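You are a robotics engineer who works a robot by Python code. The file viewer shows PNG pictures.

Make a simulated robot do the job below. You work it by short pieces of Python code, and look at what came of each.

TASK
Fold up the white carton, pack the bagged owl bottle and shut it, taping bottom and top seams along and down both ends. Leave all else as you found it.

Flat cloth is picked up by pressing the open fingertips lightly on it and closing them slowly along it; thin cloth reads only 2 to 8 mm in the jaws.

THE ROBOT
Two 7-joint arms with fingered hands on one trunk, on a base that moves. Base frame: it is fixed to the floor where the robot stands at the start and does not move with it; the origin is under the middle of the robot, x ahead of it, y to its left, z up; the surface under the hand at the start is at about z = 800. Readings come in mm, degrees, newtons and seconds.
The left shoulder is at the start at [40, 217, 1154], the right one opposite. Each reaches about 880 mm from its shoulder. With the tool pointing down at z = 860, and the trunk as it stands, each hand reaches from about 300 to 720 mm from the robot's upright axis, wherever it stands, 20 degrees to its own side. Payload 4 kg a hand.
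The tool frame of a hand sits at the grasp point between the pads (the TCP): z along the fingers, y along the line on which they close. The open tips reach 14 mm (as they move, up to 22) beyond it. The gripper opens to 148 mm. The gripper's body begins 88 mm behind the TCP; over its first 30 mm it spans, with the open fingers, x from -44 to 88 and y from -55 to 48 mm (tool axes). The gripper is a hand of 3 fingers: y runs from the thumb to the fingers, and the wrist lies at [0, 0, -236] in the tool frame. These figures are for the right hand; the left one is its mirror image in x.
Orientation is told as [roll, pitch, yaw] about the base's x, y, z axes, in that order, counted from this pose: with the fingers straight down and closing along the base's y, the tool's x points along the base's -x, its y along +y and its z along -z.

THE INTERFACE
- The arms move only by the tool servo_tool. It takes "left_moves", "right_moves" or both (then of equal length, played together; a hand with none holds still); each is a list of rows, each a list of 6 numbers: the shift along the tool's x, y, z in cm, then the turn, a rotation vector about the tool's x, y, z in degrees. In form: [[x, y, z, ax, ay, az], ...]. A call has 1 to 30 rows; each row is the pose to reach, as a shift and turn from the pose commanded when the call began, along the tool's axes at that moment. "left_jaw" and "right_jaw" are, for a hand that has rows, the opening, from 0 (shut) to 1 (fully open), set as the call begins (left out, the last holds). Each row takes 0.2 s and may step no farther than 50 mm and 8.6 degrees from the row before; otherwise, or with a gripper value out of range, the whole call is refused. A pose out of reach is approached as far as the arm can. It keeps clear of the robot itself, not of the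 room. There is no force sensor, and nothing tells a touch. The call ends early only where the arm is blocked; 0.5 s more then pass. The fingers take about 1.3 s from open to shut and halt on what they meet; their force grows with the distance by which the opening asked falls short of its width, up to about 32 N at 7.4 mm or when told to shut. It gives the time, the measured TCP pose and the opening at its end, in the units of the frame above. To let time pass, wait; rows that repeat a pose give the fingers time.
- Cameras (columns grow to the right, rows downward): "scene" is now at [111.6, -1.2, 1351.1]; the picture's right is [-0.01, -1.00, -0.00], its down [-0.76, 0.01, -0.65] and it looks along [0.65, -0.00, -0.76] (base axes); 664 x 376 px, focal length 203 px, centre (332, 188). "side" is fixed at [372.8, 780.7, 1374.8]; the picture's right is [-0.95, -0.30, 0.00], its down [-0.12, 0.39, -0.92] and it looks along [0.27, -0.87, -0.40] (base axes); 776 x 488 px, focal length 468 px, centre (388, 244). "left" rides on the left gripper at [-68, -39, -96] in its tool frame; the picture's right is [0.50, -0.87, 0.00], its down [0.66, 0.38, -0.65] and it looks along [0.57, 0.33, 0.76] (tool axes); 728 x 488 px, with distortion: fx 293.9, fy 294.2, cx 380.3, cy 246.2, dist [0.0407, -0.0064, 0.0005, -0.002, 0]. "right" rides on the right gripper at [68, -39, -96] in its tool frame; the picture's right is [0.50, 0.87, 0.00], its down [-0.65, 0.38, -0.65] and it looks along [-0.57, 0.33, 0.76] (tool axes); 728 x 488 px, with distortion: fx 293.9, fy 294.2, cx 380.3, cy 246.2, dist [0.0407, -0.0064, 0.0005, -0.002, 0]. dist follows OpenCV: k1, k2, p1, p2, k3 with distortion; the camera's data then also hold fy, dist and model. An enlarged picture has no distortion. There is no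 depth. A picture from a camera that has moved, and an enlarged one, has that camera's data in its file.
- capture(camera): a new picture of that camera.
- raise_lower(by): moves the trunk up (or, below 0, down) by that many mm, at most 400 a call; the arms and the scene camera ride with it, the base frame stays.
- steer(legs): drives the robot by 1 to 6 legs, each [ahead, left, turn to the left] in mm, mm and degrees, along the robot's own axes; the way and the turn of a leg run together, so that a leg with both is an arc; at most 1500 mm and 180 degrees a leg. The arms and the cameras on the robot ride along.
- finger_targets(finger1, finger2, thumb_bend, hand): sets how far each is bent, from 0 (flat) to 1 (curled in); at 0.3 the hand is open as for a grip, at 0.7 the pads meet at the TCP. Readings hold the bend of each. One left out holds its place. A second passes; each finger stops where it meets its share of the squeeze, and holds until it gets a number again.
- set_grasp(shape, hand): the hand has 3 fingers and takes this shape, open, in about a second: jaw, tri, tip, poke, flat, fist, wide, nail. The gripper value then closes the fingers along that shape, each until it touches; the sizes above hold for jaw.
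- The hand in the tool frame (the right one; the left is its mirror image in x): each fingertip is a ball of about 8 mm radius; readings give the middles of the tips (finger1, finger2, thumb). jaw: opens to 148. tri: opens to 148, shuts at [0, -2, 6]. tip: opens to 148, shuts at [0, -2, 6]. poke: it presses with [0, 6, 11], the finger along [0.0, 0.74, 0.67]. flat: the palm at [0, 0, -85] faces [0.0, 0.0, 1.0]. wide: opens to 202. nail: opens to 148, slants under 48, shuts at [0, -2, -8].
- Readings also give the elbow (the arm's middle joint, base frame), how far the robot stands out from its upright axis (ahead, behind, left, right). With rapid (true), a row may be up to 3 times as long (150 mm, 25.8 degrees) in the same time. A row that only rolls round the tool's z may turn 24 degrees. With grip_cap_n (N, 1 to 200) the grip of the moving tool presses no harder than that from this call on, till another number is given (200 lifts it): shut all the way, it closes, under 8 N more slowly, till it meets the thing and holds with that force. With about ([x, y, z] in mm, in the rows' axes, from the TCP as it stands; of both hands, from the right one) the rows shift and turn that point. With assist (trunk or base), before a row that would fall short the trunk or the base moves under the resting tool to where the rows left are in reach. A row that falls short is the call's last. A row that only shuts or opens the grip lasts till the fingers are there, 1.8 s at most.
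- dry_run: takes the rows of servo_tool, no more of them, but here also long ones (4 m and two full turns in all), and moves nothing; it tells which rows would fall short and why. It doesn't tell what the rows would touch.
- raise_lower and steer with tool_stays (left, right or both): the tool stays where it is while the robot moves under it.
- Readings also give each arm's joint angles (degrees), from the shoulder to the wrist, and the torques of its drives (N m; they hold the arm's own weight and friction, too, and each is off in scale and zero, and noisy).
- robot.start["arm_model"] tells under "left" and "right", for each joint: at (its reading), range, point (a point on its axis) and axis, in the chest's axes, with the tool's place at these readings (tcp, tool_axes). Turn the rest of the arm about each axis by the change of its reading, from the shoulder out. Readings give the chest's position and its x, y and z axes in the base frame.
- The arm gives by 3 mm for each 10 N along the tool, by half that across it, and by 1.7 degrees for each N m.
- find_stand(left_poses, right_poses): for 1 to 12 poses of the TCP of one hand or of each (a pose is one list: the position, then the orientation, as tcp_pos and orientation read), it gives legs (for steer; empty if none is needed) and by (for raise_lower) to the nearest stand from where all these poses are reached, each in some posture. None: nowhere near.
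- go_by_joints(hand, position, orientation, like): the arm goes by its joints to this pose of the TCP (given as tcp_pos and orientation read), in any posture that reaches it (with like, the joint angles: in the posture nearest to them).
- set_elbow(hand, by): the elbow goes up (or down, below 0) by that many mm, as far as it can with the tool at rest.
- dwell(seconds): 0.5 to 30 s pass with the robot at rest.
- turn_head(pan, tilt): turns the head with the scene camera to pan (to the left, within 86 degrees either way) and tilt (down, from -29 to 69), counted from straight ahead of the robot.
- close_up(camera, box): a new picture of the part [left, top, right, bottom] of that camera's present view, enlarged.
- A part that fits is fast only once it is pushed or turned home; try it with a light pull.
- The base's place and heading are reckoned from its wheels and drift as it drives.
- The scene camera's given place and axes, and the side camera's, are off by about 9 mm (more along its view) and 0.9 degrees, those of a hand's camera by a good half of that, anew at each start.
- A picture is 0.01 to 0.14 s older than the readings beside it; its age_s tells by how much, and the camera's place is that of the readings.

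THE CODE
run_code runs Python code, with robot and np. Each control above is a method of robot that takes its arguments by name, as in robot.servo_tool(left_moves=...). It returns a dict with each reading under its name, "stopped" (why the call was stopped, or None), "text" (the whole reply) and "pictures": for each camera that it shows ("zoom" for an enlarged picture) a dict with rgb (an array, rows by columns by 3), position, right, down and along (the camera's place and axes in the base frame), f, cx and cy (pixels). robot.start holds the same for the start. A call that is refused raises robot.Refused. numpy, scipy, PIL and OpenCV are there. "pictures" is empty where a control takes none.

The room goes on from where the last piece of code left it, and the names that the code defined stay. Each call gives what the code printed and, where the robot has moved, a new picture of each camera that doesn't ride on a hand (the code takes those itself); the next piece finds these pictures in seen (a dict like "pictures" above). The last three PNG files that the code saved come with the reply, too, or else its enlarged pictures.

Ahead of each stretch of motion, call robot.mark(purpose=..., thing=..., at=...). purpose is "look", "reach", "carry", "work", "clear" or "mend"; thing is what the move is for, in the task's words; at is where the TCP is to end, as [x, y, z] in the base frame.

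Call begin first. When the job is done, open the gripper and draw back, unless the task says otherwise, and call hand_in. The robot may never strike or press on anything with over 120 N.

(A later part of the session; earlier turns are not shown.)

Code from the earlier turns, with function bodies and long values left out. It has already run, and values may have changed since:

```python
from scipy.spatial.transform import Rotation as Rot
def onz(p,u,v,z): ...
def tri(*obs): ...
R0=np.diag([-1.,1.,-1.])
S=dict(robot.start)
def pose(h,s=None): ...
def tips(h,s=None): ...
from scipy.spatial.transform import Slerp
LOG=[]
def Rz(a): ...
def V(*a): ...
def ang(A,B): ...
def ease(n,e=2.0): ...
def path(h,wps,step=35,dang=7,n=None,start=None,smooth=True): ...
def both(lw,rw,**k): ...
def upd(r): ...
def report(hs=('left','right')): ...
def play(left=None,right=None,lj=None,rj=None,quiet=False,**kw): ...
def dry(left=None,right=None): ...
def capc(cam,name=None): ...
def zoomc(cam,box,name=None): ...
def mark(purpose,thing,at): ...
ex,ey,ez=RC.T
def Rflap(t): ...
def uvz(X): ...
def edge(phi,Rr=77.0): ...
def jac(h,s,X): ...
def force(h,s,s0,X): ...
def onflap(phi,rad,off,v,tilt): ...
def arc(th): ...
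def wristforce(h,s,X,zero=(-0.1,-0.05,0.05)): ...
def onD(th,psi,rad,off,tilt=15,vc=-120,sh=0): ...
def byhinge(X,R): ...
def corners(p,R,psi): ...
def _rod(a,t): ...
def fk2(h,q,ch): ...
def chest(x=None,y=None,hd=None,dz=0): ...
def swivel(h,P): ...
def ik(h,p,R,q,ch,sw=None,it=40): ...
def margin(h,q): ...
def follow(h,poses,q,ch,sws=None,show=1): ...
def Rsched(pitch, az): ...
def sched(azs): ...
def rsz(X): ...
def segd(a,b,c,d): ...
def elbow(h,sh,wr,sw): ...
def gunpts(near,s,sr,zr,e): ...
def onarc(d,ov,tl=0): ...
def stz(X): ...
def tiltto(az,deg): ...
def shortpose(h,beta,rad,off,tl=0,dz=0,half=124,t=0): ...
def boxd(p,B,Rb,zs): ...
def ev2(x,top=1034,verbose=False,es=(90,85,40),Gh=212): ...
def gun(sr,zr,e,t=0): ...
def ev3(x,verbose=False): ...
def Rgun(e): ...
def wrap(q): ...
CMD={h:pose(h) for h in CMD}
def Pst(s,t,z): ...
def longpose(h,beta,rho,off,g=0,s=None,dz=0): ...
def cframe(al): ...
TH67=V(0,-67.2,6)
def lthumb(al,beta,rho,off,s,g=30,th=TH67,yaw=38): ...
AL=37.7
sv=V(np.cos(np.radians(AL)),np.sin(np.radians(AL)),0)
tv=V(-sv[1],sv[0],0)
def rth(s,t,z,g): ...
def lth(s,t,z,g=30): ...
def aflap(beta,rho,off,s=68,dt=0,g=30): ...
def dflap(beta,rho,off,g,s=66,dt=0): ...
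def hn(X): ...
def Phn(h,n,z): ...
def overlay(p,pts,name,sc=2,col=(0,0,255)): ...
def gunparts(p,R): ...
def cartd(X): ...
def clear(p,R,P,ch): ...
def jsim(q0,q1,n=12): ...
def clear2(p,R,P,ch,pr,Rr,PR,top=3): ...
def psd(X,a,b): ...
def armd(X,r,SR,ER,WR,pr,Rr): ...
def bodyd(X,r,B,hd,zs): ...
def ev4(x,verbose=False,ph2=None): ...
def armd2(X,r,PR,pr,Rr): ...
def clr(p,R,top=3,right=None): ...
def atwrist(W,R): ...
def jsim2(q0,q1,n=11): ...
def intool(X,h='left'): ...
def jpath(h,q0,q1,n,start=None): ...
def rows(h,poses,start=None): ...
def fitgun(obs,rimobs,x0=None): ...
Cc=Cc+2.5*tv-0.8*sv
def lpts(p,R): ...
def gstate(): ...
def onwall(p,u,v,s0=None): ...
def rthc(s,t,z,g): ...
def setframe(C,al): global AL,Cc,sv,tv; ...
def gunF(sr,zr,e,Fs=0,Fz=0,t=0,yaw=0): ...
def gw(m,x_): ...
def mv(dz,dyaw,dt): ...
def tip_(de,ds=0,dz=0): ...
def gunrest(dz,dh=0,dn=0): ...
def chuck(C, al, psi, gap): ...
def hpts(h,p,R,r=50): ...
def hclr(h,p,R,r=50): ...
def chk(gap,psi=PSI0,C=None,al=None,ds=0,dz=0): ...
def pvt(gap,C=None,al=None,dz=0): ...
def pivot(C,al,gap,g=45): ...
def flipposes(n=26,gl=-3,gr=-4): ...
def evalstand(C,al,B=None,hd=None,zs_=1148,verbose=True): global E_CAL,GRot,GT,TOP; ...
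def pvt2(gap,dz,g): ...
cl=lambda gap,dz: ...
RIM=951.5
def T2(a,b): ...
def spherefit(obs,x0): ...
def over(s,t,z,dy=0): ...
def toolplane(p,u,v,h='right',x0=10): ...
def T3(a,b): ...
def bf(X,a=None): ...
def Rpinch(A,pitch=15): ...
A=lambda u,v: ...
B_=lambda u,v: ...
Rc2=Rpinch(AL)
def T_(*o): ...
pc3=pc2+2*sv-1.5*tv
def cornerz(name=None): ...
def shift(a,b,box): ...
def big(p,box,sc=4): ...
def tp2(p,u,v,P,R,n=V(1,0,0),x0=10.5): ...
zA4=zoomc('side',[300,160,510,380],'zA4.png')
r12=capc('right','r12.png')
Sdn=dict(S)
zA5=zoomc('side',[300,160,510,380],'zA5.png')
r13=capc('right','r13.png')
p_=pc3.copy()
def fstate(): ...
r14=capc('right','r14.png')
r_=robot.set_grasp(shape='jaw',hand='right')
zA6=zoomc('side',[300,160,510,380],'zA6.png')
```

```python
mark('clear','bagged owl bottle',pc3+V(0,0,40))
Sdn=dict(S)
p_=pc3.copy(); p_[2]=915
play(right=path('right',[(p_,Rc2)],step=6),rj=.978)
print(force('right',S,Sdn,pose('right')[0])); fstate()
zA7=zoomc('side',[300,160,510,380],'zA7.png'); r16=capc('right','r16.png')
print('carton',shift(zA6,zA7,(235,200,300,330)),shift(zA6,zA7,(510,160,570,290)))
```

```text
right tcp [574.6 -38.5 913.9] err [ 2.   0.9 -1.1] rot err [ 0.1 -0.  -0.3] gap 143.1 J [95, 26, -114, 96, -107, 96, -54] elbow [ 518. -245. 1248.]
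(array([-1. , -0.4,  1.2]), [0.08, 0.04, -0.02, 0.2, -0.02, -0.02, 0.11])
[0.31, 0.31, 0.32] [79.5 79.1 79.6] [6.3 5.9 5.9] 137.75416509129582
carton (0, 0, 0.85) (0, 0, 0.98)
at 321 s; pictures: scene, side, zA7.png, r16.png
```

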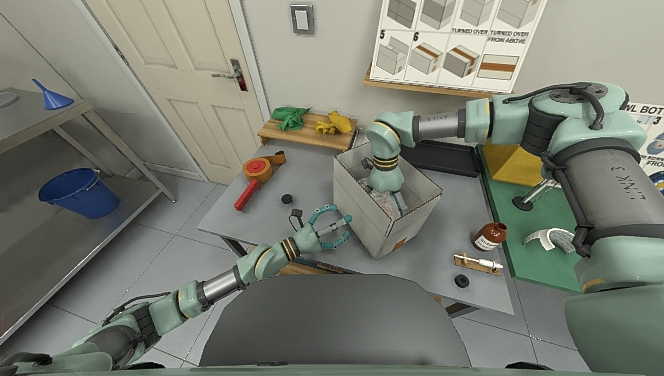

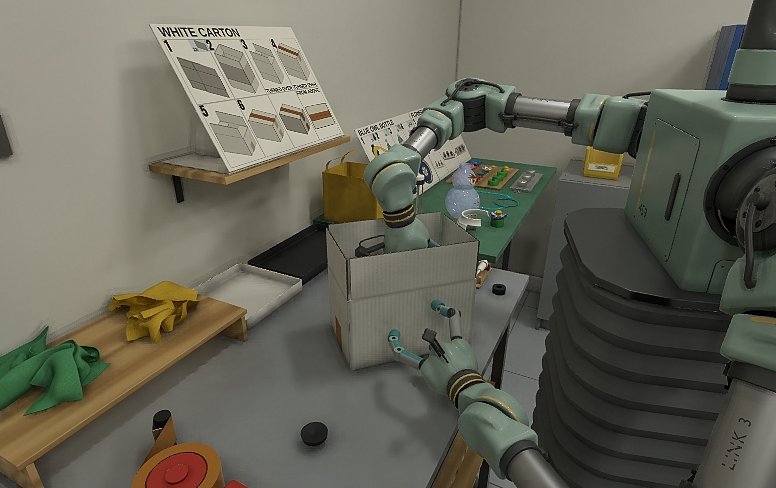

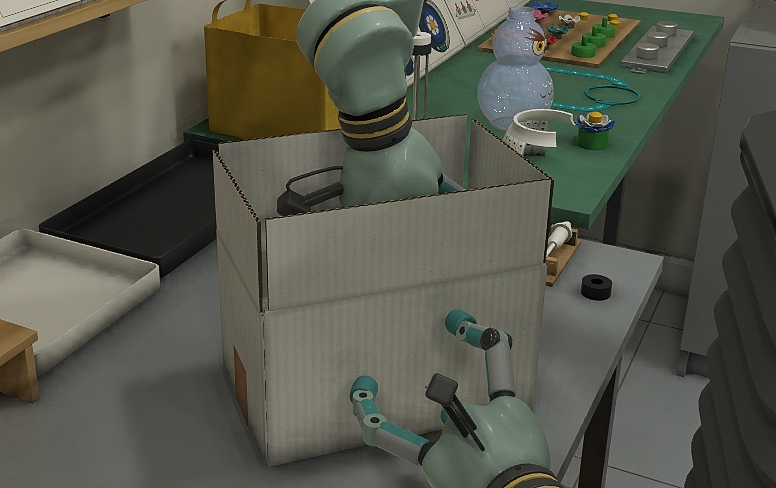

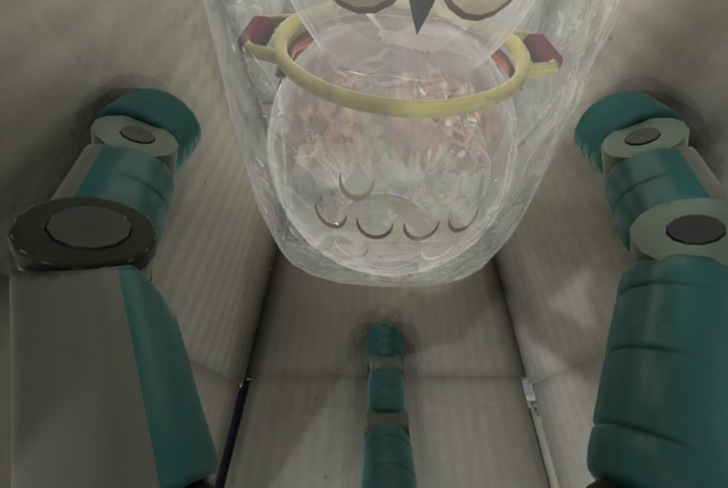

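```python
import linecache
ks=sorted([k for k in linecache.cache if k.startswith('code')],key=lambda k:int(k[4:]))
print(len(ks),ks[:3],ks[-3:])
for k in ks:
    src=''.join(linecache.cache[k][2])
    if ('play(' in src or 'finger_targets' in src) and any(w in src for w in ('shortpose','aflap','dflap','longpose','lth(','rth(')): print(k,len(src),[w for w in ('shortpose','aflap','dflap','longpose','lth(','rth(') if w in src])
```

```text
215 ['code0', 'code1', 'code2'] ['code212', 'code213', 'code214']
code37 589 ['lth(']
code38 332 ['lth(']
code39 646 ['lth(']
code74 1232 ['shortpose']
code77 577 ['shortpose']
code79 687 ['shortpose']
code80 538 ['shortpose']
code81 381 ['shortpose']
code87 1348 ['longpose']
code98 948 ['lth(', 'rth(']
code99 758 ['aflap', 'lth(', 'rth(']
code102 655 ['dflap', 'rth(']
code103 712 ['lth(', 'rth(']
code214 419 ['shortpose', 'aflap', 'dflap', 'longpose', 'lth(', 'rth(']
at 321 s; pictures: none, as the robot has not moved
```

```python
last=None
for i,L_ in enumerate(LOG):
    if 't' in L_ and L_['t']<260:
        print(i,L_['t'],np.round(L_['robot x, y, heading']).astype(int).tolist(),round(L_['chest position'][2]),'L',np.round(L_['left_tcp_pos']).astype(int).tolist(),np.round(L_['left_joint angles']).astype(int).tolist(),'R',np.round(L_['right_tcp_pos']).astype(int).tolist(),np.round(L_['right_joint angles']).astype(int).tolist()) if i>=28 else None
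print(robot.start['arm_model']['left'])
```

```text
30 L [679, 116, 1094] [104, -10, -96, 55, -111, 102, -4] R [476, -62, 1090] [111, 57, -92, 139, -105, 111, 144]
45 122.0 [103, 60, 19] 1228 L [418, 106, 1100] [108, 4, -86, 116, -105, 105, 9] R [678, 3, 1104] [102, 46, -93, 79, -94, 110, 70]
46 124.1 [103, 60, 19] 1228 L [458, 52, 1081] [107, -5, -89, 103, -106, 103, 4] R [627, 71, 1098] [101, 41, -91, 92, -94, 101, 90]
47 125.5 [103, 60, 19] 1227 L [450, 104, 1077] [102, 10, -86, 121, -114, 96, 12] R [628, 68, 1100] [100, 42, -90, 90, -91, 101, 87]
48 127.1 [103, 60, 19] 1228 L [494, 161, 1064] [92, 27, -83, 126, -122, 82, 7] R [631, 67, 1104] [98, 44, -88, 88, -87, 101, 84]
49 129.7 [103, 60, 19] 1228 L [577, 155, 1043] [90, 22, -85, 108, -119, 78, -5] R [630, 68, 1104] [98, 44, -88, 88, -87, 101, 84]
50 132.7 [103, 60, 19] 1228 L [571, 150, 1068] [92, 22, -84, 110, -118, 79, -4] R [696, -16, 1058] [95, 48, -93, 72, -90, 108, 61]
51 134.6 [103, 60, 19] 1227 L [596, 119, 1061] [91, 16, -84, 103, -119, 78, -4] R [692, -10, 1059] [95, 48, -92, 74, -90, 106, 64]
52 136.8 [103, 60, 19] 1228 L [613, 95, 1020] [87, 12, -87, 98, -123, 75, -3] R [692, -9, 1058] [95, 48, -92, 74, -90, 106, 64]
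53 140.1 [103, 60, 19] 1228 L [612, 96, 1018] [87, 12, -87, 98, -123, 75, -3] R [650, 41, 1056] [104, 38, -99, 97, -110, 104, 96]
54 142.9 [103, 60, 19] 1228 L [551, 202, 1076] [97, 26, -87, 109, -111, 86, -15] R [649, 44, 1050] [104, 37, -101, 98, -112, 105, 98]
55 145.6 [103, 60, 19] 1227 L [631, 448, 936] [94, 24, -109, 63, -105, 89, -107] R [649, 44, 1051] [104, 37, -101, 98, -112, 105, 98]
56 148.6 [103, 60, 19] 1227 L [629, 437, 830] [82, 20, -109, 56, -106, 80, -105] R [650, 44, 1051] [104, 37, -101, 98, -112, 105, 98]
57 150.2 [103, 60, 19] 1227 L [629, 436, 830] [82, 20, -109, 56, -107, 80, -105] R [649, 44, 1051] [104, 37, -101, 98, -112, 105, 98]
58 153.3 [103, 60, 19] 1228 L [606, 461, 984] [100, 28, -111, 70, -104, 93, -107] R [649, 44, 1050] [104, 37, -101, 98, -112, 105, 98]
59 157.7 [103, 60, 19] 1228 L [683, 302, 1249] [79, 42, -65, 98, -80, 26, 25] R [649, 44, 1050] [104, 37, -101, 98, -112, 105, 98]
60 163.5 [103, 60, 19] 1229 L [478, -25, 1310] [101, 11, -80, 139, 34, -67, 24] R [648, 44, 1049] [104, 37, -101, 98, -112, 104, 98]
61 166.7 [103, 60, 19] 1227 L [483, -95, 1202] [89, 1, -91, 131, 21, -65, 20] R [649, 44, 1049] [104, 37, -101, 98, -112, 105, 98]
62 168.2 [103, 60, 19] 1227 L [496, -88, 1201] [91, 2, -92, 130, 19, -61, 17] R [649, 44, 1050] [104, 37, -101, 98, -112, 104, 98]
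63 169.5 [103, 60, 19] 1227 L [495, -88, 1234] [97, 2, -90, 130, 24, -60, 18] R [649, 44, 1049] [104, 37, -101, 98, -112, 105, 97]
64 171.4 [103, 60, 19] 1227 L [491, -88, 1201] [94, 3, -94, 130, 17, -59, 14] R [649, 44, 1049] [104, 37, -101, 98, -112, 105, 97]
65 172.7 [103, 60, 19] 1226 L [491, -89, 1225] [98, 3, -92, 130, 21, -58, 13] R [648, 44, 1050] [104, 37, -101, 98, -112, 105, 97]
66 177.1 [103, 60, 19] 1229 L [534, -59, 1267] [98, 8, -86, 124, 26, -47, 18] R [649, 44, 1050] [104, 37, -101, 98, -112, 104, 98]
67 178.2 [103, 60, 19] 1229 L [534, -58, 1269] [99, 9, -87, 124, 26, -47, 17] R [648, 44, 1049] [104, 37, -101, 98, -112, 104, 97]
68 179.4 [103, 60, 19] 1229 L [536, -56, 1271] [100, 9, -87, 124, 27, -47, 16] R [649, 44, 1049] [104, 37, -101, 98, -112, 104, 98]
69 181.6 [103, 60, 19] 1229 L [534, -56, 1269] [99, 9, -87, 124, 26, -47, 16] R [653, 38, 1066] [106, 37, -101, 97, -111, 106, 95]
70 183.9 [103, 60, 19] 1229 L [534, -58, 1270] [100, 9, -87, 124, 27, -47, 16] R [679, -22, 1047] [94, 50, -93, 79, -90, 103, 67]
71 185.7 [103, 60, 19] 1229 L [534, -58, 1270] [99, 9, -87, 124, 26, -47, 16] R [683, -27, 1047] [95, 50, -94, 77, -90, 104, 65]
72 188.1 [103, 62, 7] 1228 L [534, -59, 1269] [100, 20, -87, 133, 29, -59, 21] R [682, -26, 1047] [94, 30, -95, 62, -90, 108, 56]
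73 191.0 [103, 62, 7] 1228 L [672, 52, 1253] [95, 34, -90, 109, 26, -13, 8] R [682, -26, 1047] [94, 31, -94, 62, -90, 108, 55]
74 194.3 [103, 62, 7] 1227 L [811, 155, 1216] [98, 28, -108, 67, 19, 35, 11] R [682, -26, 1047] [94, 31, -94, 62, -90, 108, 56]
75 198.2 [103, 62, 7] 1228 L [844, 168, 1172] [92, 21, -113, 48, 20, 53, 29] R [682, -26, 1047] [94, 31, -94, 62, -90, 108, 56]
76 200.9 [103, 62, 7] 1228 L [847, 172, 1160] [91, 20, -112, 45, 18, 55, 29] R [682, -26, 1047] [94, 31, -94, 62, -90, 108, 56]
77 202.1 [103, 62, 7] 1228 L [845, 173, 1160] [91, 20, -112, 44, 18, 55, 29] R [685, -29, 1044] [94, 30, -95, 60, -89, 109, 53]
78 204.6 [103, 62, 7] 1230 L [817, 183, 1158] [90, 30, -106, 67, 29, 34, 24] R [685, -29, 1044] [93, 30, -94, 60, -90, 110, 53]
79 207.3 [103, 62, 7] 1230 L [833, 193, 1149] [90, 27, -108, 57, 21, 42, 20] R [686, -30, 1043] [93, 30, -94, 60, -90, 109, 53]
80 209.4 [103, 62, 7] 1230 L [807, 180, 1142] [89, 33, -103, 75, 32, 22, 24] R [686, -30, 1043] [93, 30, -94, 60, -90, 109, 53]
81 210.4 [103, 62, 7] 1230 L [801, 186, 1158] [89, 35, -100, 80, 34, 16, 24] R [686, -30, 1043] [93, 30, -94, 60, -90, 109, 53]
82 212.2 [103, 62, 7] 1230 L [799, 188, 1112] [81, 36, -95, 79, 33, 16, 19] R [686, -30, 1043] [93, 30, -94, 60, -90, 109, 53]
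83 214.3 [103, 62, 7] 1230 L [757, 152, 1163] [78, 38, -82, 96, 28, -5, 10] R [685, -29, 1045] [93, 30, -94, 60, -90, 109, 53]
84 216.7 [103, 62, 7] 1231 L [805, 192, 1219] [97, 36, -103, 80, 30, 14, 15] R [686, -30, 1045] [93, 30, -94, 60, -90, 109, 53]
85 224.0 [103, 62, 7] 1229 L [635, 428, 878] [97, 40, -126, 79, -92, 65, -85] R [672, -112, 1042] [92, 34, -101, 45, -87, 130, 20]
86 226.6 [103, 62, 7] 1227 L [636, 422, 833] [92, 37, -126, 82, -108, 61, -75] R [672, -112, 1042] [92, 34, -101, 45, -87, 130, 20]
87 228.8 [103, 62, 7] 1226 L [633, 433, 834] [93, 39, -127, 82, -107, 61, -77] R [672, -112, 1042] [92, 34, -101, 45, -87, 130, 20]
88 233.6 [103, 62, 7] 1226 L [530, 136, 963] [73, 50, -96, 119, -94, 23, 21] R [669, -111, 998] [88, 33, -100, 44, -87, 126, 20]
89 238.3 [103, 62, 7] 1229 L [520, 46, 952] [0, 16, -35, 123, -145, 30, 116] R [659, -100, 960] [83, 34, -98, 47, -85, 119, 24]
90 239.5 [103, 62, 7] 1230 L [522, 42, 952] [1, 15, -36, 122, -145, 29, 116] R [659, -102, 954] [83, 34, -98, 48, -85, 118, 25]
91 243.7 [103, 62, 7] 1228 L [530, 50, 1014] [8, 17, -35, 131, -155, 42, 36] R [660, -100, 1015] [88, 36, -97, 53, -85, 120, 30]
92 247.8 [103, 62, 7] 1228 L [542, 67, 902] [18, 32, -58, 109, -142, 2, -37] R [666, -89, 904] [77, 32, -95, 44, -83, 111, 29]
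93 249.3 [103, 62, 7] 1229 L [543, 67, 881] [19, 32, -61, 105, -140, -4, -36] R [666, -89, 885] [76, 33, -94, 49, -85, 104, 35]
94 250.7 [103, 62, 7] 1229 L [529, 86, 892] [17, 35, -60, 110, -140, -3, -37] R [677, -103, 907] [79, 32, -96, 44, -86, 110, 30]
95 253.0 [103, 62, 7] 1229 L [529, 85, 891] [17, 35, -60, 110, -140, -3, -37] R [686, -145, 987] [92, 42, -98, 68, -97, 103, 69]
96 254.9 [103, 62, 7] 1229 L [529, 84, 891] [17, 35, -60, 109, -139, -4, -37] R [681, -263, 1006] [101, 54, -105, 84, -114, 101, 106]
97 255.8 [103, 62, 7] 1229 L [529, 84, 891] [17, 35, -60, 109, -139, -4, -37] R [681, -263, 1006] [101, 54, -106, 84, -114, 101, 106]
98 257.8 [103, 62, 7] 1229 L [528, 85, 891] [17, 35, -60, 109, -139, -4, -37] R [659, -243, 886] [86, 54, -104, 88, -117, 86, 113]
99 258.6 [103, 62, 7] 1229 L [529, 85, 891] [17, 35, -60, 109, -139, -4, -37] R [660, -242, 879] [85, 53, -104, 88, -117, 86, 113]
{'at': [106.71, 36.14, -85.95, 112.59, -113.39, 120.38, -53.02], 'range': [[-66.0, 170.0], [-23.0, 147.0], [-147.0, 147.0], [2.0, 144.0], [-164.0, 164.0], [-164.0, 164.0], [-172.0, 172.0]], 'point': [[35.1, 146.9, 0.9], [35.1, 217.1, 0.9], [119.7, 281.7, 26.7], [333.5, 408.3, 94.0], [379.3, 329.1, 114.9], [417.8, 145.9, 139.6], [418.3, 145.9, 84.6]], 'axis': [[0.0, -1.0, 0.0004], [-0.2916, 0.0004, 0.9565], [-0.7724, -0.5899, -0.2352], [0.3307, -0.0574, -0.942], [-0.2039, 0.9702, -0.1307], [0.5166, 0.6921, 0.5042], [-0.0078, 0.0001, 1.0]], 'slides': [False, False, False, False, False, False, False], 'tcp': [419.7, 145.9, -96.1], 'tool_axes': [[-1.0, -0.0006, -0.0078], [-0.0006, 1.0, -0.0001], [0.0078, -0.0001, -1.0]]}
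at 321 s; pictures: none, as the robot has not moved
```

```python
zS=zoomc('side',[315,195,495,308],'zS.png'); zT=zoomc('scene',[320,130,460,230],'zT.png')
pts=[Pst(s_,t_,z_) for s_,t_,z_ in [(121,80,1033),(-121,80,1033),(121,-80,1033),(-121,-80,1033),(125,80,951.5),(-125,80,951.5),(-125,77,1025),(-125,-77,1025),(125,77,1025),(125,-77,1025)]]
overlay(zS,pts,'zS.png',sc=2); overlay(zT,pts,'zT.png',sc=2)
```

```text
at 321 s; pictures: zS.png, zT.png
```

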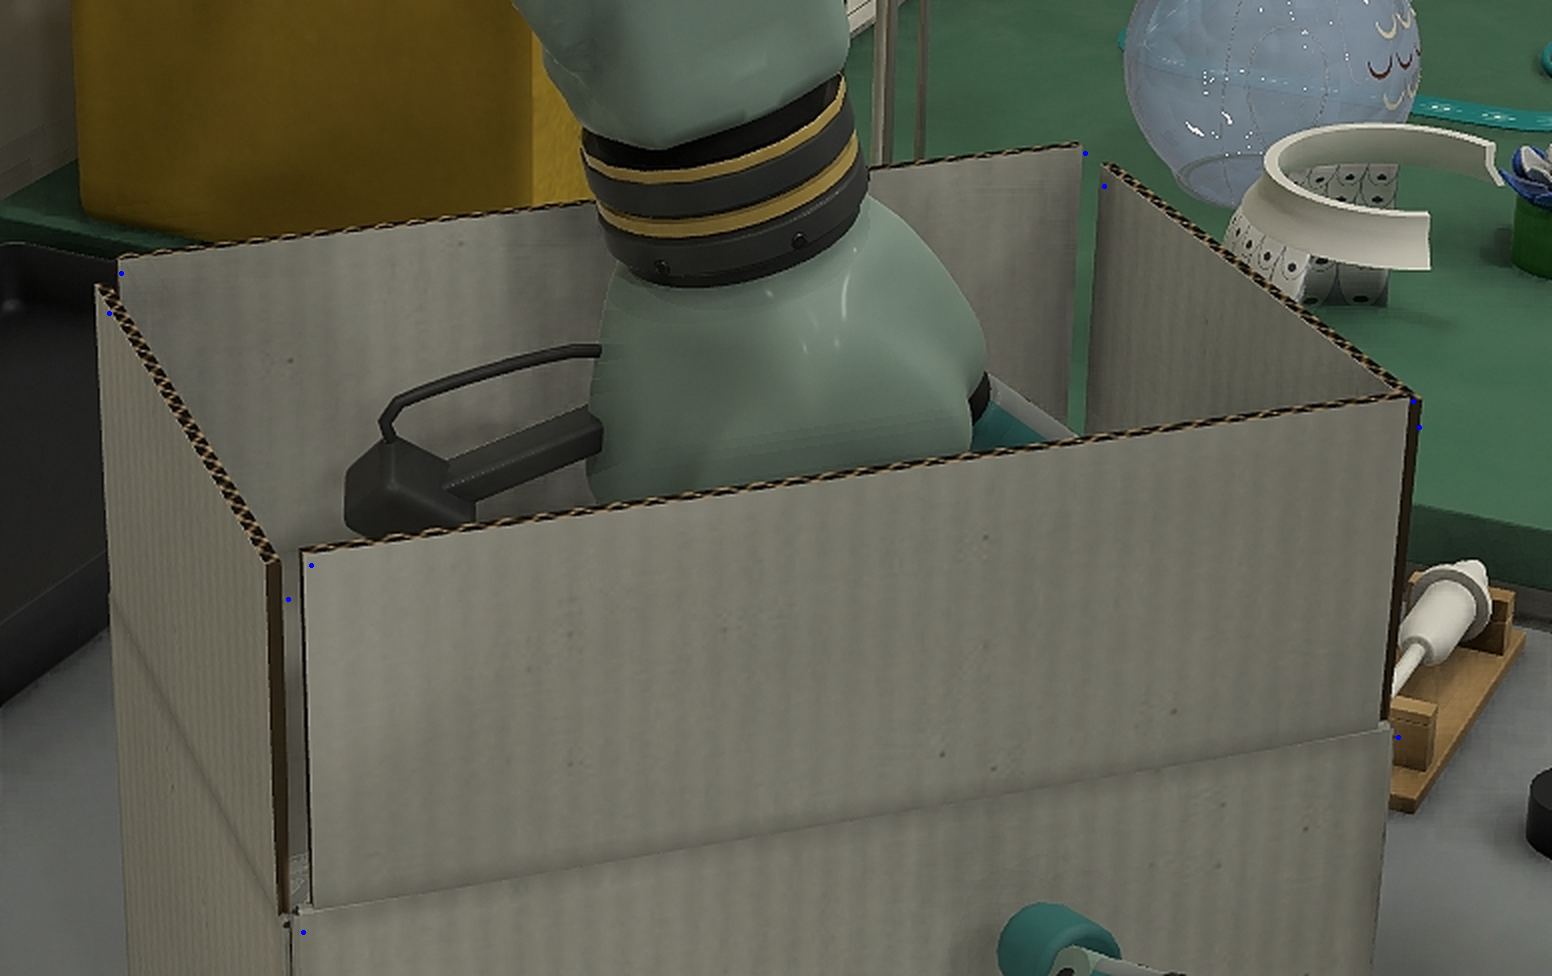

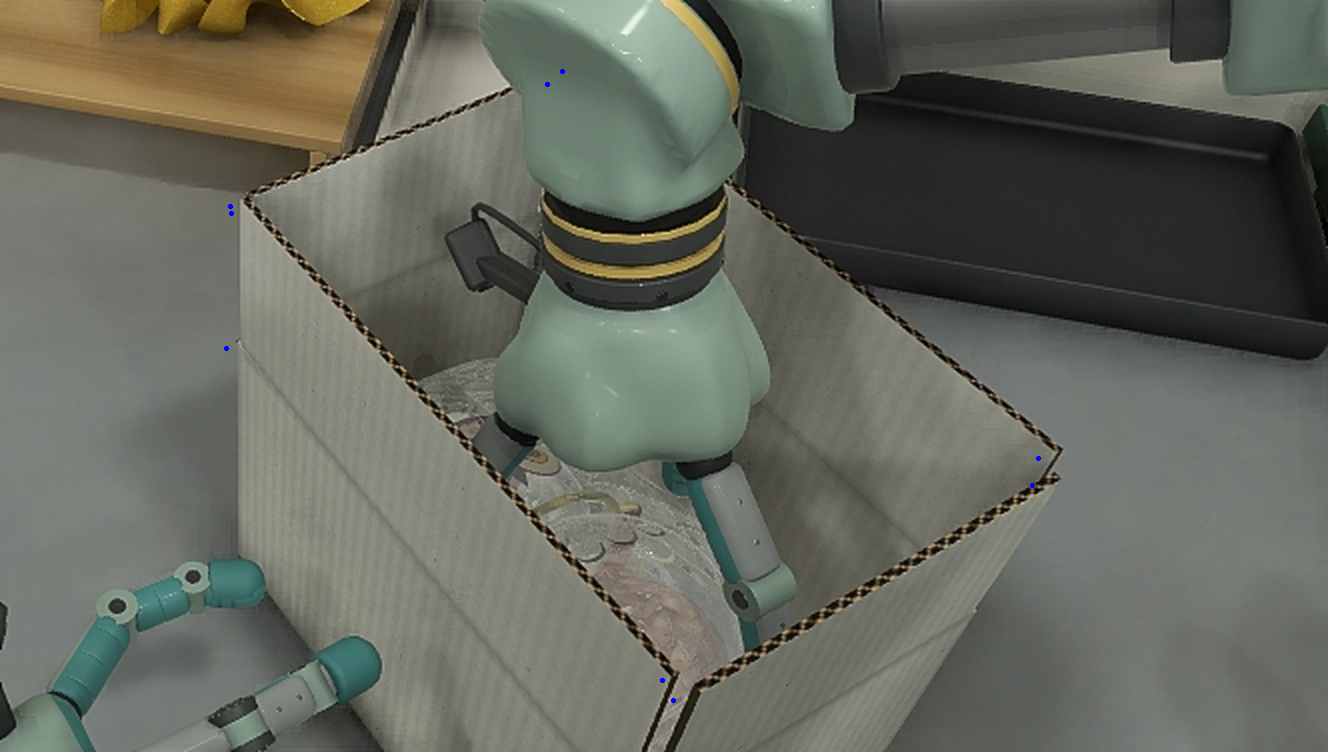

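```python
def T2_(a,b):
    X,e=tri((zS,a[0]/2-.5,a[1]/2-.5),(zT,b[0]/2-.5,b[1]/2-.5)); print(np.round(stz(X),1),e); return X
Af=T2_((301,551),(247,203)); An=T2_((1410,397),(674,674)); Dn=T2_((1081,144),(1060,450)); BD=T2_((1103,164),(1056,477)); BA_=T2_((1418,399),(697,688)); CA=T2_((273,560),(246,196))
T2_((297,912),(239,343))
print(stz(onz(zS,118/2-.5,259/2-.5,1033)),stz(onz(zS,101/2-.5,287/2-.5,1030)))
print('az A',np.degrees(np.arctan2(*(Af-An)[[1,0]])))
```

```text
[ 120.8   72.7 1032.4] [0.5, 0.5]
[-121.6   76.4 1033. ] [0.7, 0.7]
[-122.9  -87.7 1033.3] [0.7, 0.7]
[-127.7  -83.4 1028.3] [0.1, 0.1]
[-127.1   71.3 1029.3] [0.3, 0.3]
[ 126.    70.1 1030.3] [0.2, 0.2]
[124.5  74.1 952.6] [0.3, 0.3]
[ 119.8  -89.  1033. ] [ 125.8  -80.9 1030. ]
az A 36.868916265351935
at 321 s; pictures: none, as the robot has not moved
```

```python
setframe(Cc-0.8*sv-6.5*tv,37.2); print(Cc)
FL=V(58.2,33.6,6)
def spose(h,beta,rad,off,tl=0,dz=0,half=124.5,t=None):
    b=np.radians(beta); sg=1 if h=='left' else -1; inn=-sg*sv
    t=(0 if h=='left' else 18) if t is None else t
    c=Pst(sg*half,t,RIM-2)+rad*(np.sin(b)*inn+np.cos(b)*ez)+off*(-np.cos(b)*inn+np.sin(b)*ez)+dz*ez
    if h=='right': R=tiltto(0,tl)@Rz(AL+90)@R0; return (c-R@TH67,R)
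    R=tiltto(175,tl)@Rz(AL+30)@R0; return (c-R@FL,R)
prof=[(0,63,13),(20,63,11),(45,61,10),(70,59,9.5),(90,58,9.5),(104,57,9.5)]
tll=[18,16,13,11,9,8]; tlr=[12,10,7,4,2,2]
fl_=[spose('left',*p,tl=tl,t=18) for p,tl in zip(prof,tll)]; fr_=[spose('right',*p,tl=tl) for p,tl in zip(prof,tlr)]
preL=spose('left',0,63,24,18,dz=80,t=18); preR=spose('right',0,63,24,12,dz=80)
ch=chest(); chl=chest(dz=-80)
qL0=np.array(S['left_joint angles']); qR0=np.array(S['right_joint angles'])
print('left'); o=follow('left',[preL],[104,-10,-96,55,-111,102,-4],ch); qL1=o[-1][0]
follow('left',fl_,qL1,chl)
pr0,Rr0=CMD['right']
wr=[(pr0+V(0,0,90),Rr0),(pr0+V(0,0,168),Rr0),(Pst(-110,15,1112),tiltto(15,13)@Rz(AL+115)@R0),preR]
print('right'); o=follow('right',path('right',wr)[::2]+[preR],qR0,ch); follow('right',fr_,o[-1][0],chl);
print('cam',[np.round(stz(p+R@V(76,-44,-100))) for p,R in fr_])
for u in np.linspace(0,1,11):
    q=qL0+(qL1-qL0)*u; p,R,P,_=fk2('left',q,ch); print(round(u,1),np.round(stz(p)),np.round(R[:,2],2),hclr('left',p,R))
```

```text
[603.7 -16.2   0. ]
left
0 True [104, 3, -97, 55, -115, 95, -6] m 26 sw 102 elb [471, 310, 1314] wr [688, 135, 1338]
0 True [105, 3, -97, 58, -115, 95, -3] m 26 sw 102 elb [470, 314, 1236] wr [679, 129, 1258]
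1 True [105, 3, -97, 61, -115, 97, -1] m 26 sw 102 elb [470, 309, 1240] wr [668, 113, 1259]
2 True [104, 2, -97, 62, -114, 99, 1] m 25 sw 102 elb [472, 302, 1234] wr [661, 97, 1246]
3 True [103, 1, -97, 64, -114, 99, 3] m 24 sw 102 elb [475, 299, 1222] wr [656, 87, 1226]
4 True [101, 0, -98, 63, -114, 99, 3] m 23 sw 102 elb [478, 293, 1210] wr [661, 82, 1206]
5 True [99, 0, -99, 62, -114, 98, 2] m 23 sw 102 elb [479, 290, 1200] wr [665, 82, 1191]
right
0 True [97, 26, -114, 95, -106, 97, -55] m 33 sw 110 elb [521, -243, 1254] wr [621, -2, 1154]
1 True [103, 27, -113, 97, -103, 102, -58] m 34 sw 110 elb [514, -248, 1294] wr [621, -2, 1216]
2 True [111, 27, -112, 96, -99, 109, -63] m 35 sw 111 elb [503, -249, 1337] wr [621, -2, 1282]
3 True [115, 27, -110, 95, -97, 112, -59] m 37 sw 110 elb [493, -256, 1358] wr [618, -9, 1322]
4 True [116, 32, -108, 102, -96, 113, -42] m 39 sw 107 elb [482, -283, 1361] wr [595, -29, 1335]
5 True [116, 38, -105, 111, -95, 111, -24] m 33 sw 104 elb [467, -317, 1356] wr [562, -54, 1342]
6 True [117, 45, -102, 121, -94, 110, -6] m 23 sw 100 elb [446, -356, 1348] wr [523, -88, 1342]
7 True [118, 53, -101, 131, -93, 110, 8] m 13 sw 96 elb [415, -397, 1337] wr [480, -126, 1341]
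8 True [118, 55, -100, 132, -93, 110, 10] m 12 sw 95 elb [409, -404, 1335] wr [472, -132, 1340]
0 True [118, 53, -101, 130, -93, 110, 9] m 14 sw 96 elb [415, -397, 1256] wr [481, -126, 1260]
1 True [117, 50, -101, 128, -95, 108, 10] m 16 sw 97 elb [427, -383, 1260] wr [491, -111, 1260]
2 True [115, 48, -101, 127, -98, 105, 13] m 17 sw 98 elb [441, -369, 1256] wr [499, -96, 1246]
3 True [112, 46, -102, 128, -103, 101, 17] m 16 sw 99 elb [451, -361, 1245] wr [499, -86, 1223]
4 True [110, 46, -103, 129, -107, 99, 21] m 15 sw 100 elb [457, -358, 1235] wr [495, -83, 1202]
5 True [108, 46, -104, 130, -109, 97, 22] m 14 sw 101 elb [459, -358, 1226] wr [494, -83, 1188]
cam [array([-144.,  -71., 1110.]), array([-122.,  -69., 1112.]), array([-102.,  -66., 1102.]), array([ -90.,  -62., 1082.]), array([ -87.,  -60., 1064.]), array([ -87.,  -60., 1050.])]
0.0 [ -1. 129. 894.] [ 0.6 -0.8  0. ] [('table', 25), ('cart', 29), ('plat', 60)]
0.1 [ 20.  90. 875.] [ 0.6 -0.8 -0.1] [('cart', -15), ('table', 14), ('plat', 92)]
0.2 [ 42.  57. 862.] [ 0.5 -0.8 -0.3] [('cart', -54), ('table', 9), ('knob', 124)]
0.3 [ 64.  30. 857.] [ 0.5 -0.8 -0.4] [('cart', -72), ('table', 11), ('knob', 120)]
0.4 [ 89.  11. 861.] [ 0.5 -0.7 -0.6] [('cart', -67), ('table', 19), ('knob', 127)]
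0.5 [115.  -2. 876.] [ 0.4 -0.6 -0.7] [('cart', -63), ('table', 38), ('knob', 146)]
0.6 [142.  -8. 901.] [ 0.4 -0.5 -0.8] [('cart', -48), ('table', 67), ('knob', 176)]
0.7 [169.  -8. 938.] [ 0.4 -0.4 -0.8] [('cart', -26), ('table', 106), ('knob', 197)]
0.8 [191.  -2. 987.] [ 0.3 -0.3 -0.9] [('cart', 9), ('table', 157), ('knob', 221)]
0.9 [ 207.    8. 1046.] [ 0.3 -0.1 -0.9] [('cart', 65), ('table', 217), ('knob', 255)]
1.0 [ 213.   21. 1114.] [ 0.3 -0.  -0.9] [('cart', 131), ('table', 284), ('plat', 302)]
at 321 s; pictures: none, as the robot has not moved
```

```python
def cartd2(X,top=1034):
    q=stz(X); d=np.array([abs(q[0])-127,abs(q[1])-82,q[2]-top]); return np.linalg.norm(np.maximum(d,0))+min(d.max(),0)
def hc2(h,p,R,r=67,top=1034):
    X,rr_=hpts(h,p,R,r); return round(min(cartd2(x,top)-k for x,k in zip(X,rr_)))
pl0,Rl0=CMD['left']
sl_=Slerp([0,1],Rot.from_matrix([Rl0,preL[1]])); print(ang(Rl0,preL[1]))
Ru=lambda u: sl_([u]).as_matrix()[0]
wl=[(Pst(8,150,945),Ru(.15)),(Pst(55,160,1040),Ru(.45)),(Pst(140,110,1108),Ru(.8)),preL]
Q=both(wl,wr,step=34); print(len(Q['left']))
print([hc2('left',p,R) for p,R in Q['left']])
print([hc2('right',p,R) for p,R in Q['right']])
print('sw0',swivel('left',fk2('left',qL0,ch)[2]))
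follow('left',Q['left'],qL0,ch,show=2)
d=dry(**Q)
```

```text
88.84036768863302
16
[29, 34, 37, 37, 41, 50, 59, 64, 55, 48, 44, 40, 42, 45, 49, 51]
[-59, -37, -36, -36, -8, 24, 33, 40, 46, 49, 51, 51, 50, 49, 49, 51]
sw0 58.457200636729006
0 True [14, 34, -54, 113, -141, 5, -39] m 23 sw 54 elb [186, 475, 924] wr [377, 272, 909]
2 True [5, 27, -34, 131, -159, 43, -39] m 5 sw 36 elb [150, 436, 897] wr [354, 272, 996]
4 True [16, 24, -31, 142, -176, 81, -31] m -12 sw 33 elb [218, 426, 907] wr [360, 268, 1088]
6 True [36, 23, -36, 142, -185, 113, -26] m -21 sw 38 elb [323, 429, 964] wr [386, 253, 1171]
8 True [55, 20, -41, 132, -185, 132, -24] m -21 sw 44 elb [401, 424, 1046] wr [437, 230, 1244]
10 True [68, 17, -45, 114, -183, 140, -25] m -19 sw 48 elb [443, 403, 1115] wr [511, 204, 1299]
12 True [77, 9, -49, 89, -181, 140, -29] m -17 sw 50 elb [469, 357, 1163] wr [601, 171, 1325]
14 True [83, -1, -49, 61, -181, 134, -33] m -17 sw 49 elb [482, 293, 1205] wr [675, 140, 1336]
15 True [85, -3, -48, 55, -181, 132, -34] m -17 sw 49 elb [483, 279, 1214] wr [688, 135, 1338]
every row is in reach
left fingertips at the last pose, as now bent (base frame): [[753.0, 179.0, 1105.0], [721.0, 99.0, 1096.0], [803.0, 110.0, 1123.0]]
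right fingertips at the last pose, as now bent (base frame): [[432.0, -210.0, 1100.0], [351.0, -100.0, 1118.0], [485.0, -83.0, 1089.0]]
at 321 s; pictures: scene, side
```

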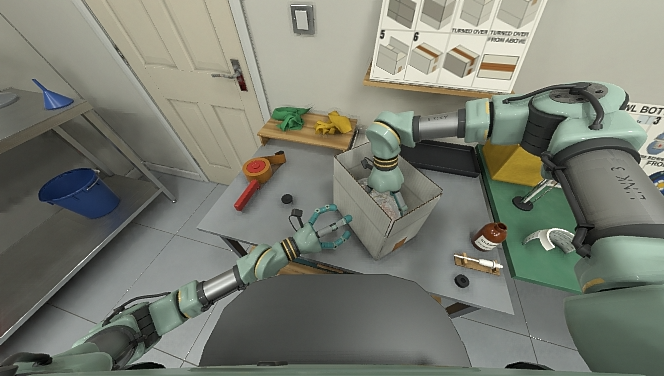

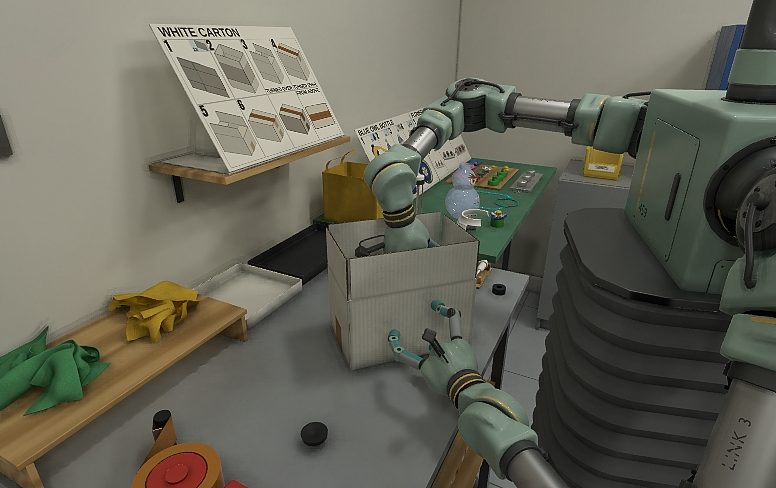

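```python
TH73=V(0,-73.2,6)
def spose(h,beta,rad,off,tl=0,dz=0,half=124.5,t=18):
    b=np.radians(beta); sg=1 if h=='left' else -1; inn=-sg*sv
    c=Pst(sg*half,t,RIM-2)+rad*(np.sin(b)*inn+np.cos(b)*ez)+off*(-np.cos(b)*inn+np.sin(b)*ez)+dz*ez
    if h=='right': R=tiltto(0,tl)@Rz(AL+90)@R0; return (c-R@TH73,R)
    R=tiltto(175,tl)@Rz(AL+30)@R0; return (c-R@FL,R)
tlr=[8,7,5,3,2,2]
preL=spose('left',0,63,24,18,dz=80); preR=spose('right',0,63,24,8,dz=80)
wr=[(pr0+V(0,0,90),Rr0),(pr0+V(0,0,168),Rr0),(Pst(-110,15,1112),tiltto(15,12)@Rz(AL+115)@R0),preR]
wl[-1]=preL
Q=both(wl,wr,step=32); print(len(Q['left']))
d=dry(**Q)
if 'every row is in reach' in d['text']:
    mark('reach','short top flaps of the white carton',preR[0]-V(0,0,80))
    play(**Q,lj=.8,rj=.88)
    print([np.round(stz(x),1) for x in tips('left')],[np.round(stz(x),1) for x in tips('right')])
    zT=zoomc('scene',[300,100,480,250],'zT.png'); ll=capc('left','ll.png'); rr=capc('right','rr.png')
```

```text
16
every row is in reach
left fingertips at the last pose, as now bent (base frame): [[753.0, 179.0, 1105.0], [721.0, 99.0, 1096.0], [803.0, 110.0, 1123.0]]
right fingertips at the last pose, as now bent (base frame): [[427.0, -214.0, 1098.0], [344.0, -104.0, 1109.0], [481.0, -87.0, 1091.0]]
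left tcp [ 759.2  129.1 1114.3] err [-1.1  0.2  0.7] rot err [-0.  -0.   0.2] gap 116.1 J [101, 5, -89, 59, 118, -101, -124] elbow [ 472.  318. 1304.]
right tcp [ 418.3 -136.4 1105.1] err [ 0.7 -0.5 -1.5] rot err [-0.   0.1 -0.2] gap 127.3 J [118, 56, -98, 138, -95, 109, 15] elbow [ 404. -408. 1334.]
[array([ 247.7,   78.2, 1104.2]), array([ 147.6,   18.4, 1093.8]), array([ 243.9,  -35.1, 1128. ])] [array([-257. ,  -45.2, 1098.5]), array([-256.3,   79.9, 1108.4]), array([-149.1,   16.3, 1090.6])]
at 326 s; pictures: scene, side, zT.png, ll.png, rr.png
```

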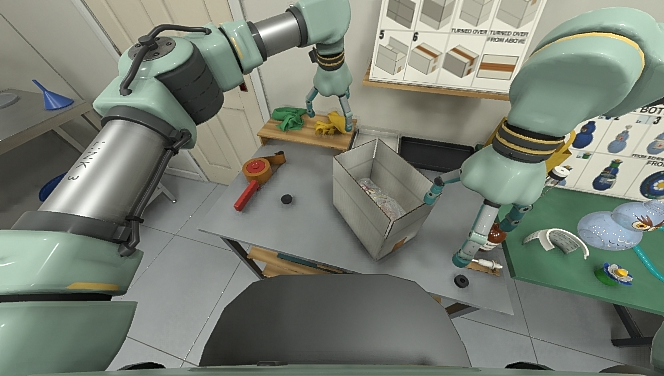

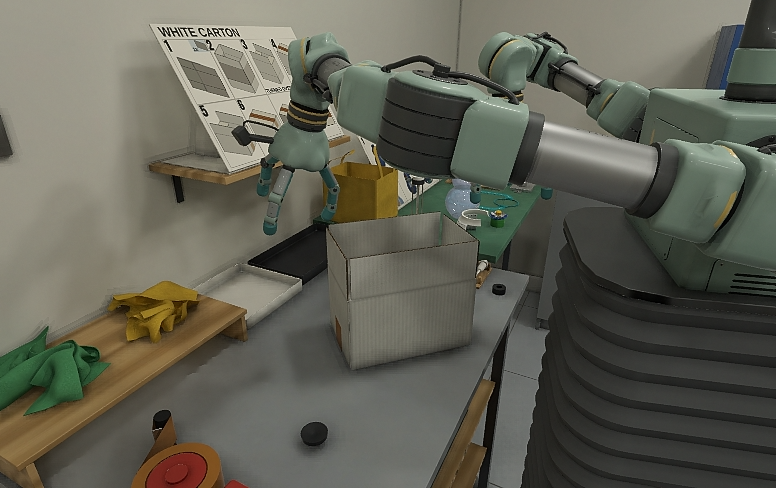

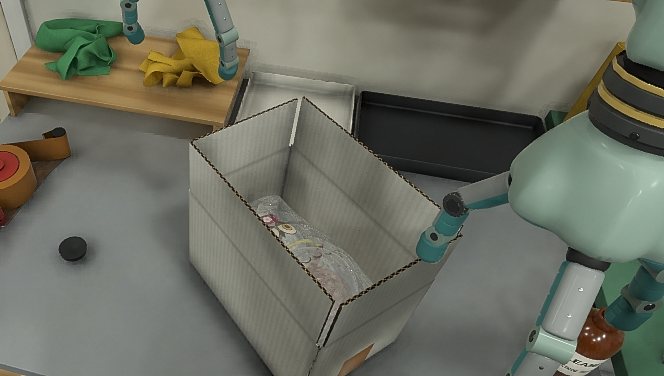

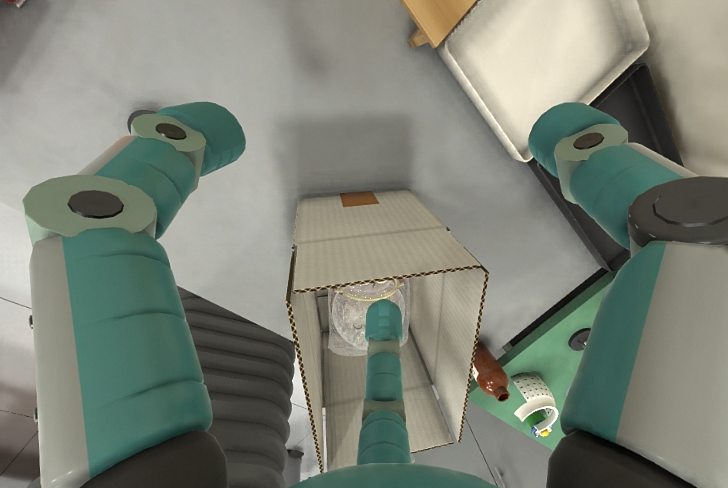

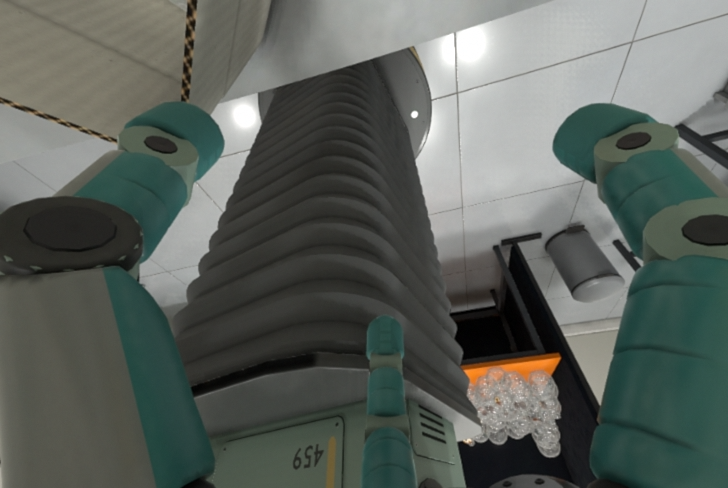

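```python
r_=robot.raise_lower(by=-80); upd(r_); print(r_['stopped'],S['chest position'])
for h in ('left','right'): CMD[h]=(CMD[h][0]-V(0,0,80),CMD[h][1])
report()
print([np.round(stz(x),1) for x in tips('left')],[np.round(stz(x),1) for x in tips('right')])
zT=zoomc('scene',[300,80,480,250],'zT.png'); ll=capc('left','ll.png'); zS=zoomc('side',[290,170,530,380],'zS.png')
fl_=[spose('left',*p,tl=tl) for p,tl in zip(prof,tll)]; fr_=[spose('right',*p,tl=tl) for p,tl in zip(prof,tlr)]
d=dry(left=fl_,right=fr_)
```

```text
None [107.8, 58.7, 1147.4]
left tcp [ 759.  130. 1035.] err [-1.3  1.1  1.4] rot err [-0.1  0.   0.2] gap 116.1 J [101, 4, -89, 58, 118, -101, -124] elbow [ 474.  320. 1223.]
right tcp [ 417.7 -135.1 1024.9] err [ 0.1  0.8 -1.7] rot err [ 0.1  0.1 -0.2] gap 127.3 J [120, 56, -99, 138, -94, 108, 15] elbow [ 403. -409. 1258.]
[array([ 248.1,   79. , 1024.7]), array([ 147.9,   19.2, 1014.6]), array([ 244.3,  -34.2, 1048.7])] [array([-256.7,  -43.8, 1018.2]), array([-256. ,   81.3, 1028.2]), array([-148.8,   17.7, 1010.6])]
every row is in reach
left fingertips at the last pose, as now bent (base frame): [[690.0, 146.0, 950.0], [646.0, 39.0, 945.0], [759.0, 54.0, 961.0]]
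right fingertips at the last pose, as now bent (base frame): [[491.0, -158.0, 945.0], [415.0, -57.0, 948.0], [540.0, -42.0, 944.0]]
at 328 s; pictures: scene, side, zT.png, ll.png, zS.png
```

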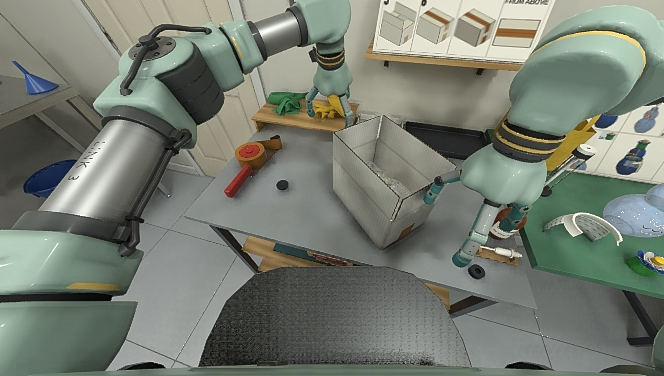

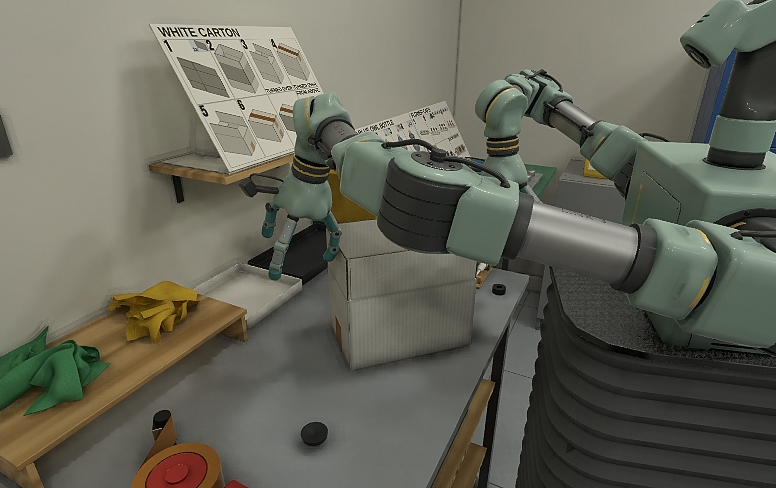

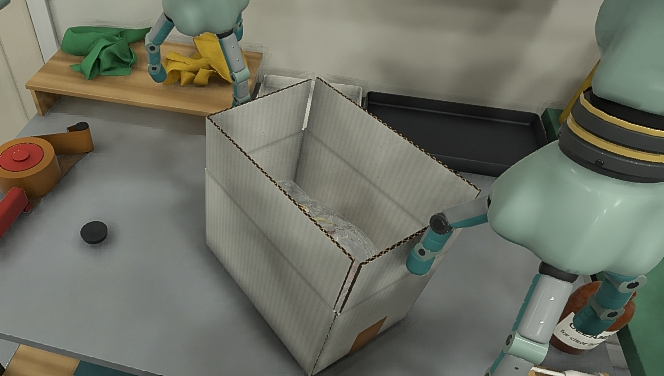

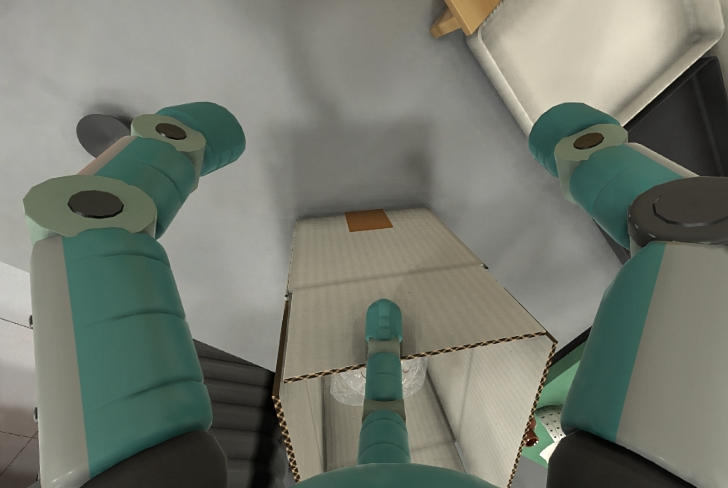

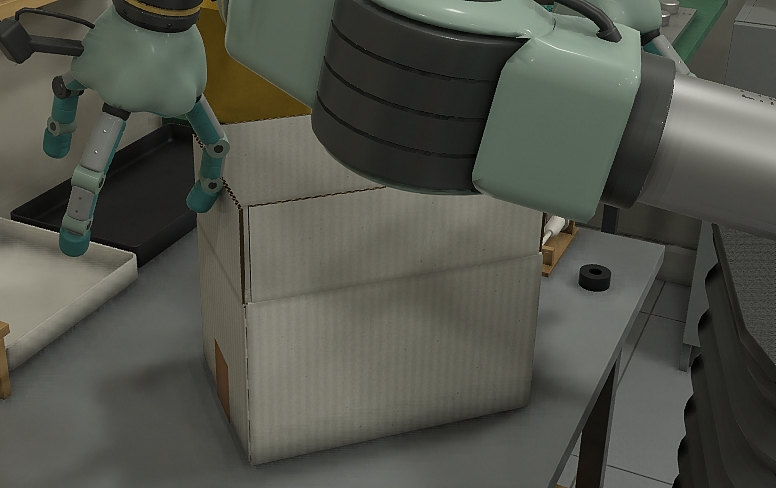

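```python
Sref=dict(S)
mark('work','short top flaps of the white carton',fr_[-1][0])
prof=[(0,64,14),(20,64,11),(40,63,10),(58,61,9.5)]
fl_=[spose('left',*p,tl=tl) for p,tl in zip(prof,[17,15,13,11])]; fr_=[spose('right',*p,tl=tl) for p,tl in zip(prof,[8,7,5,4])]
Q=both(fl_,fr_,step=13); print(len(Q['left']))
play(**Q)
for h,i in (('left',1),('right',2)):
    F,e=force(h,S,Sref,tips(h)[i]); print(h,round(F@sv,1),round(F@tv,1),round(F[2],1),np.round(stz(tips(h)[i]),1))
zT=zoomc('scene',[300,80,480,250]); overlay(zT,[Pst(s_,t_,z_) for s_,t_,z_ in [(121,80,1033),(-121,80,1033),(121,-80,1033),(-121,-80,1033),(125,80,951.5),(-125,80,951.5)]],'zT.png'); ll=capc('left','ll.png'); rr=capc('right','rr.png')
```

```text
9
left tcp [ 705.    88.2 1007.7] err [-1.3  2.2  2.4] rot err [-0.1 -0.2  0.2] gap 118.8 J [101, 2, -91, 65, 125, -105, -113] elbow [ 474.  306. 1219.]
right tcp [472.9 -91.6 999.4] err [-0.2  1.6 -0.5] rot err [ 0.4 -0.2 -0.3] gap 130.4 J [114, 47, -101, 130, -102, 103, 18] elbow [ 441. -369. 1252.]
left 3.1 -0.9 2.1 [ 74.8  20.9 992.8]
right -1.0 0.1 -2.9 [-73.3  18.  991.2]
at 331 s; pictures: scene, side, zT.png, ll.png, rr.png
```

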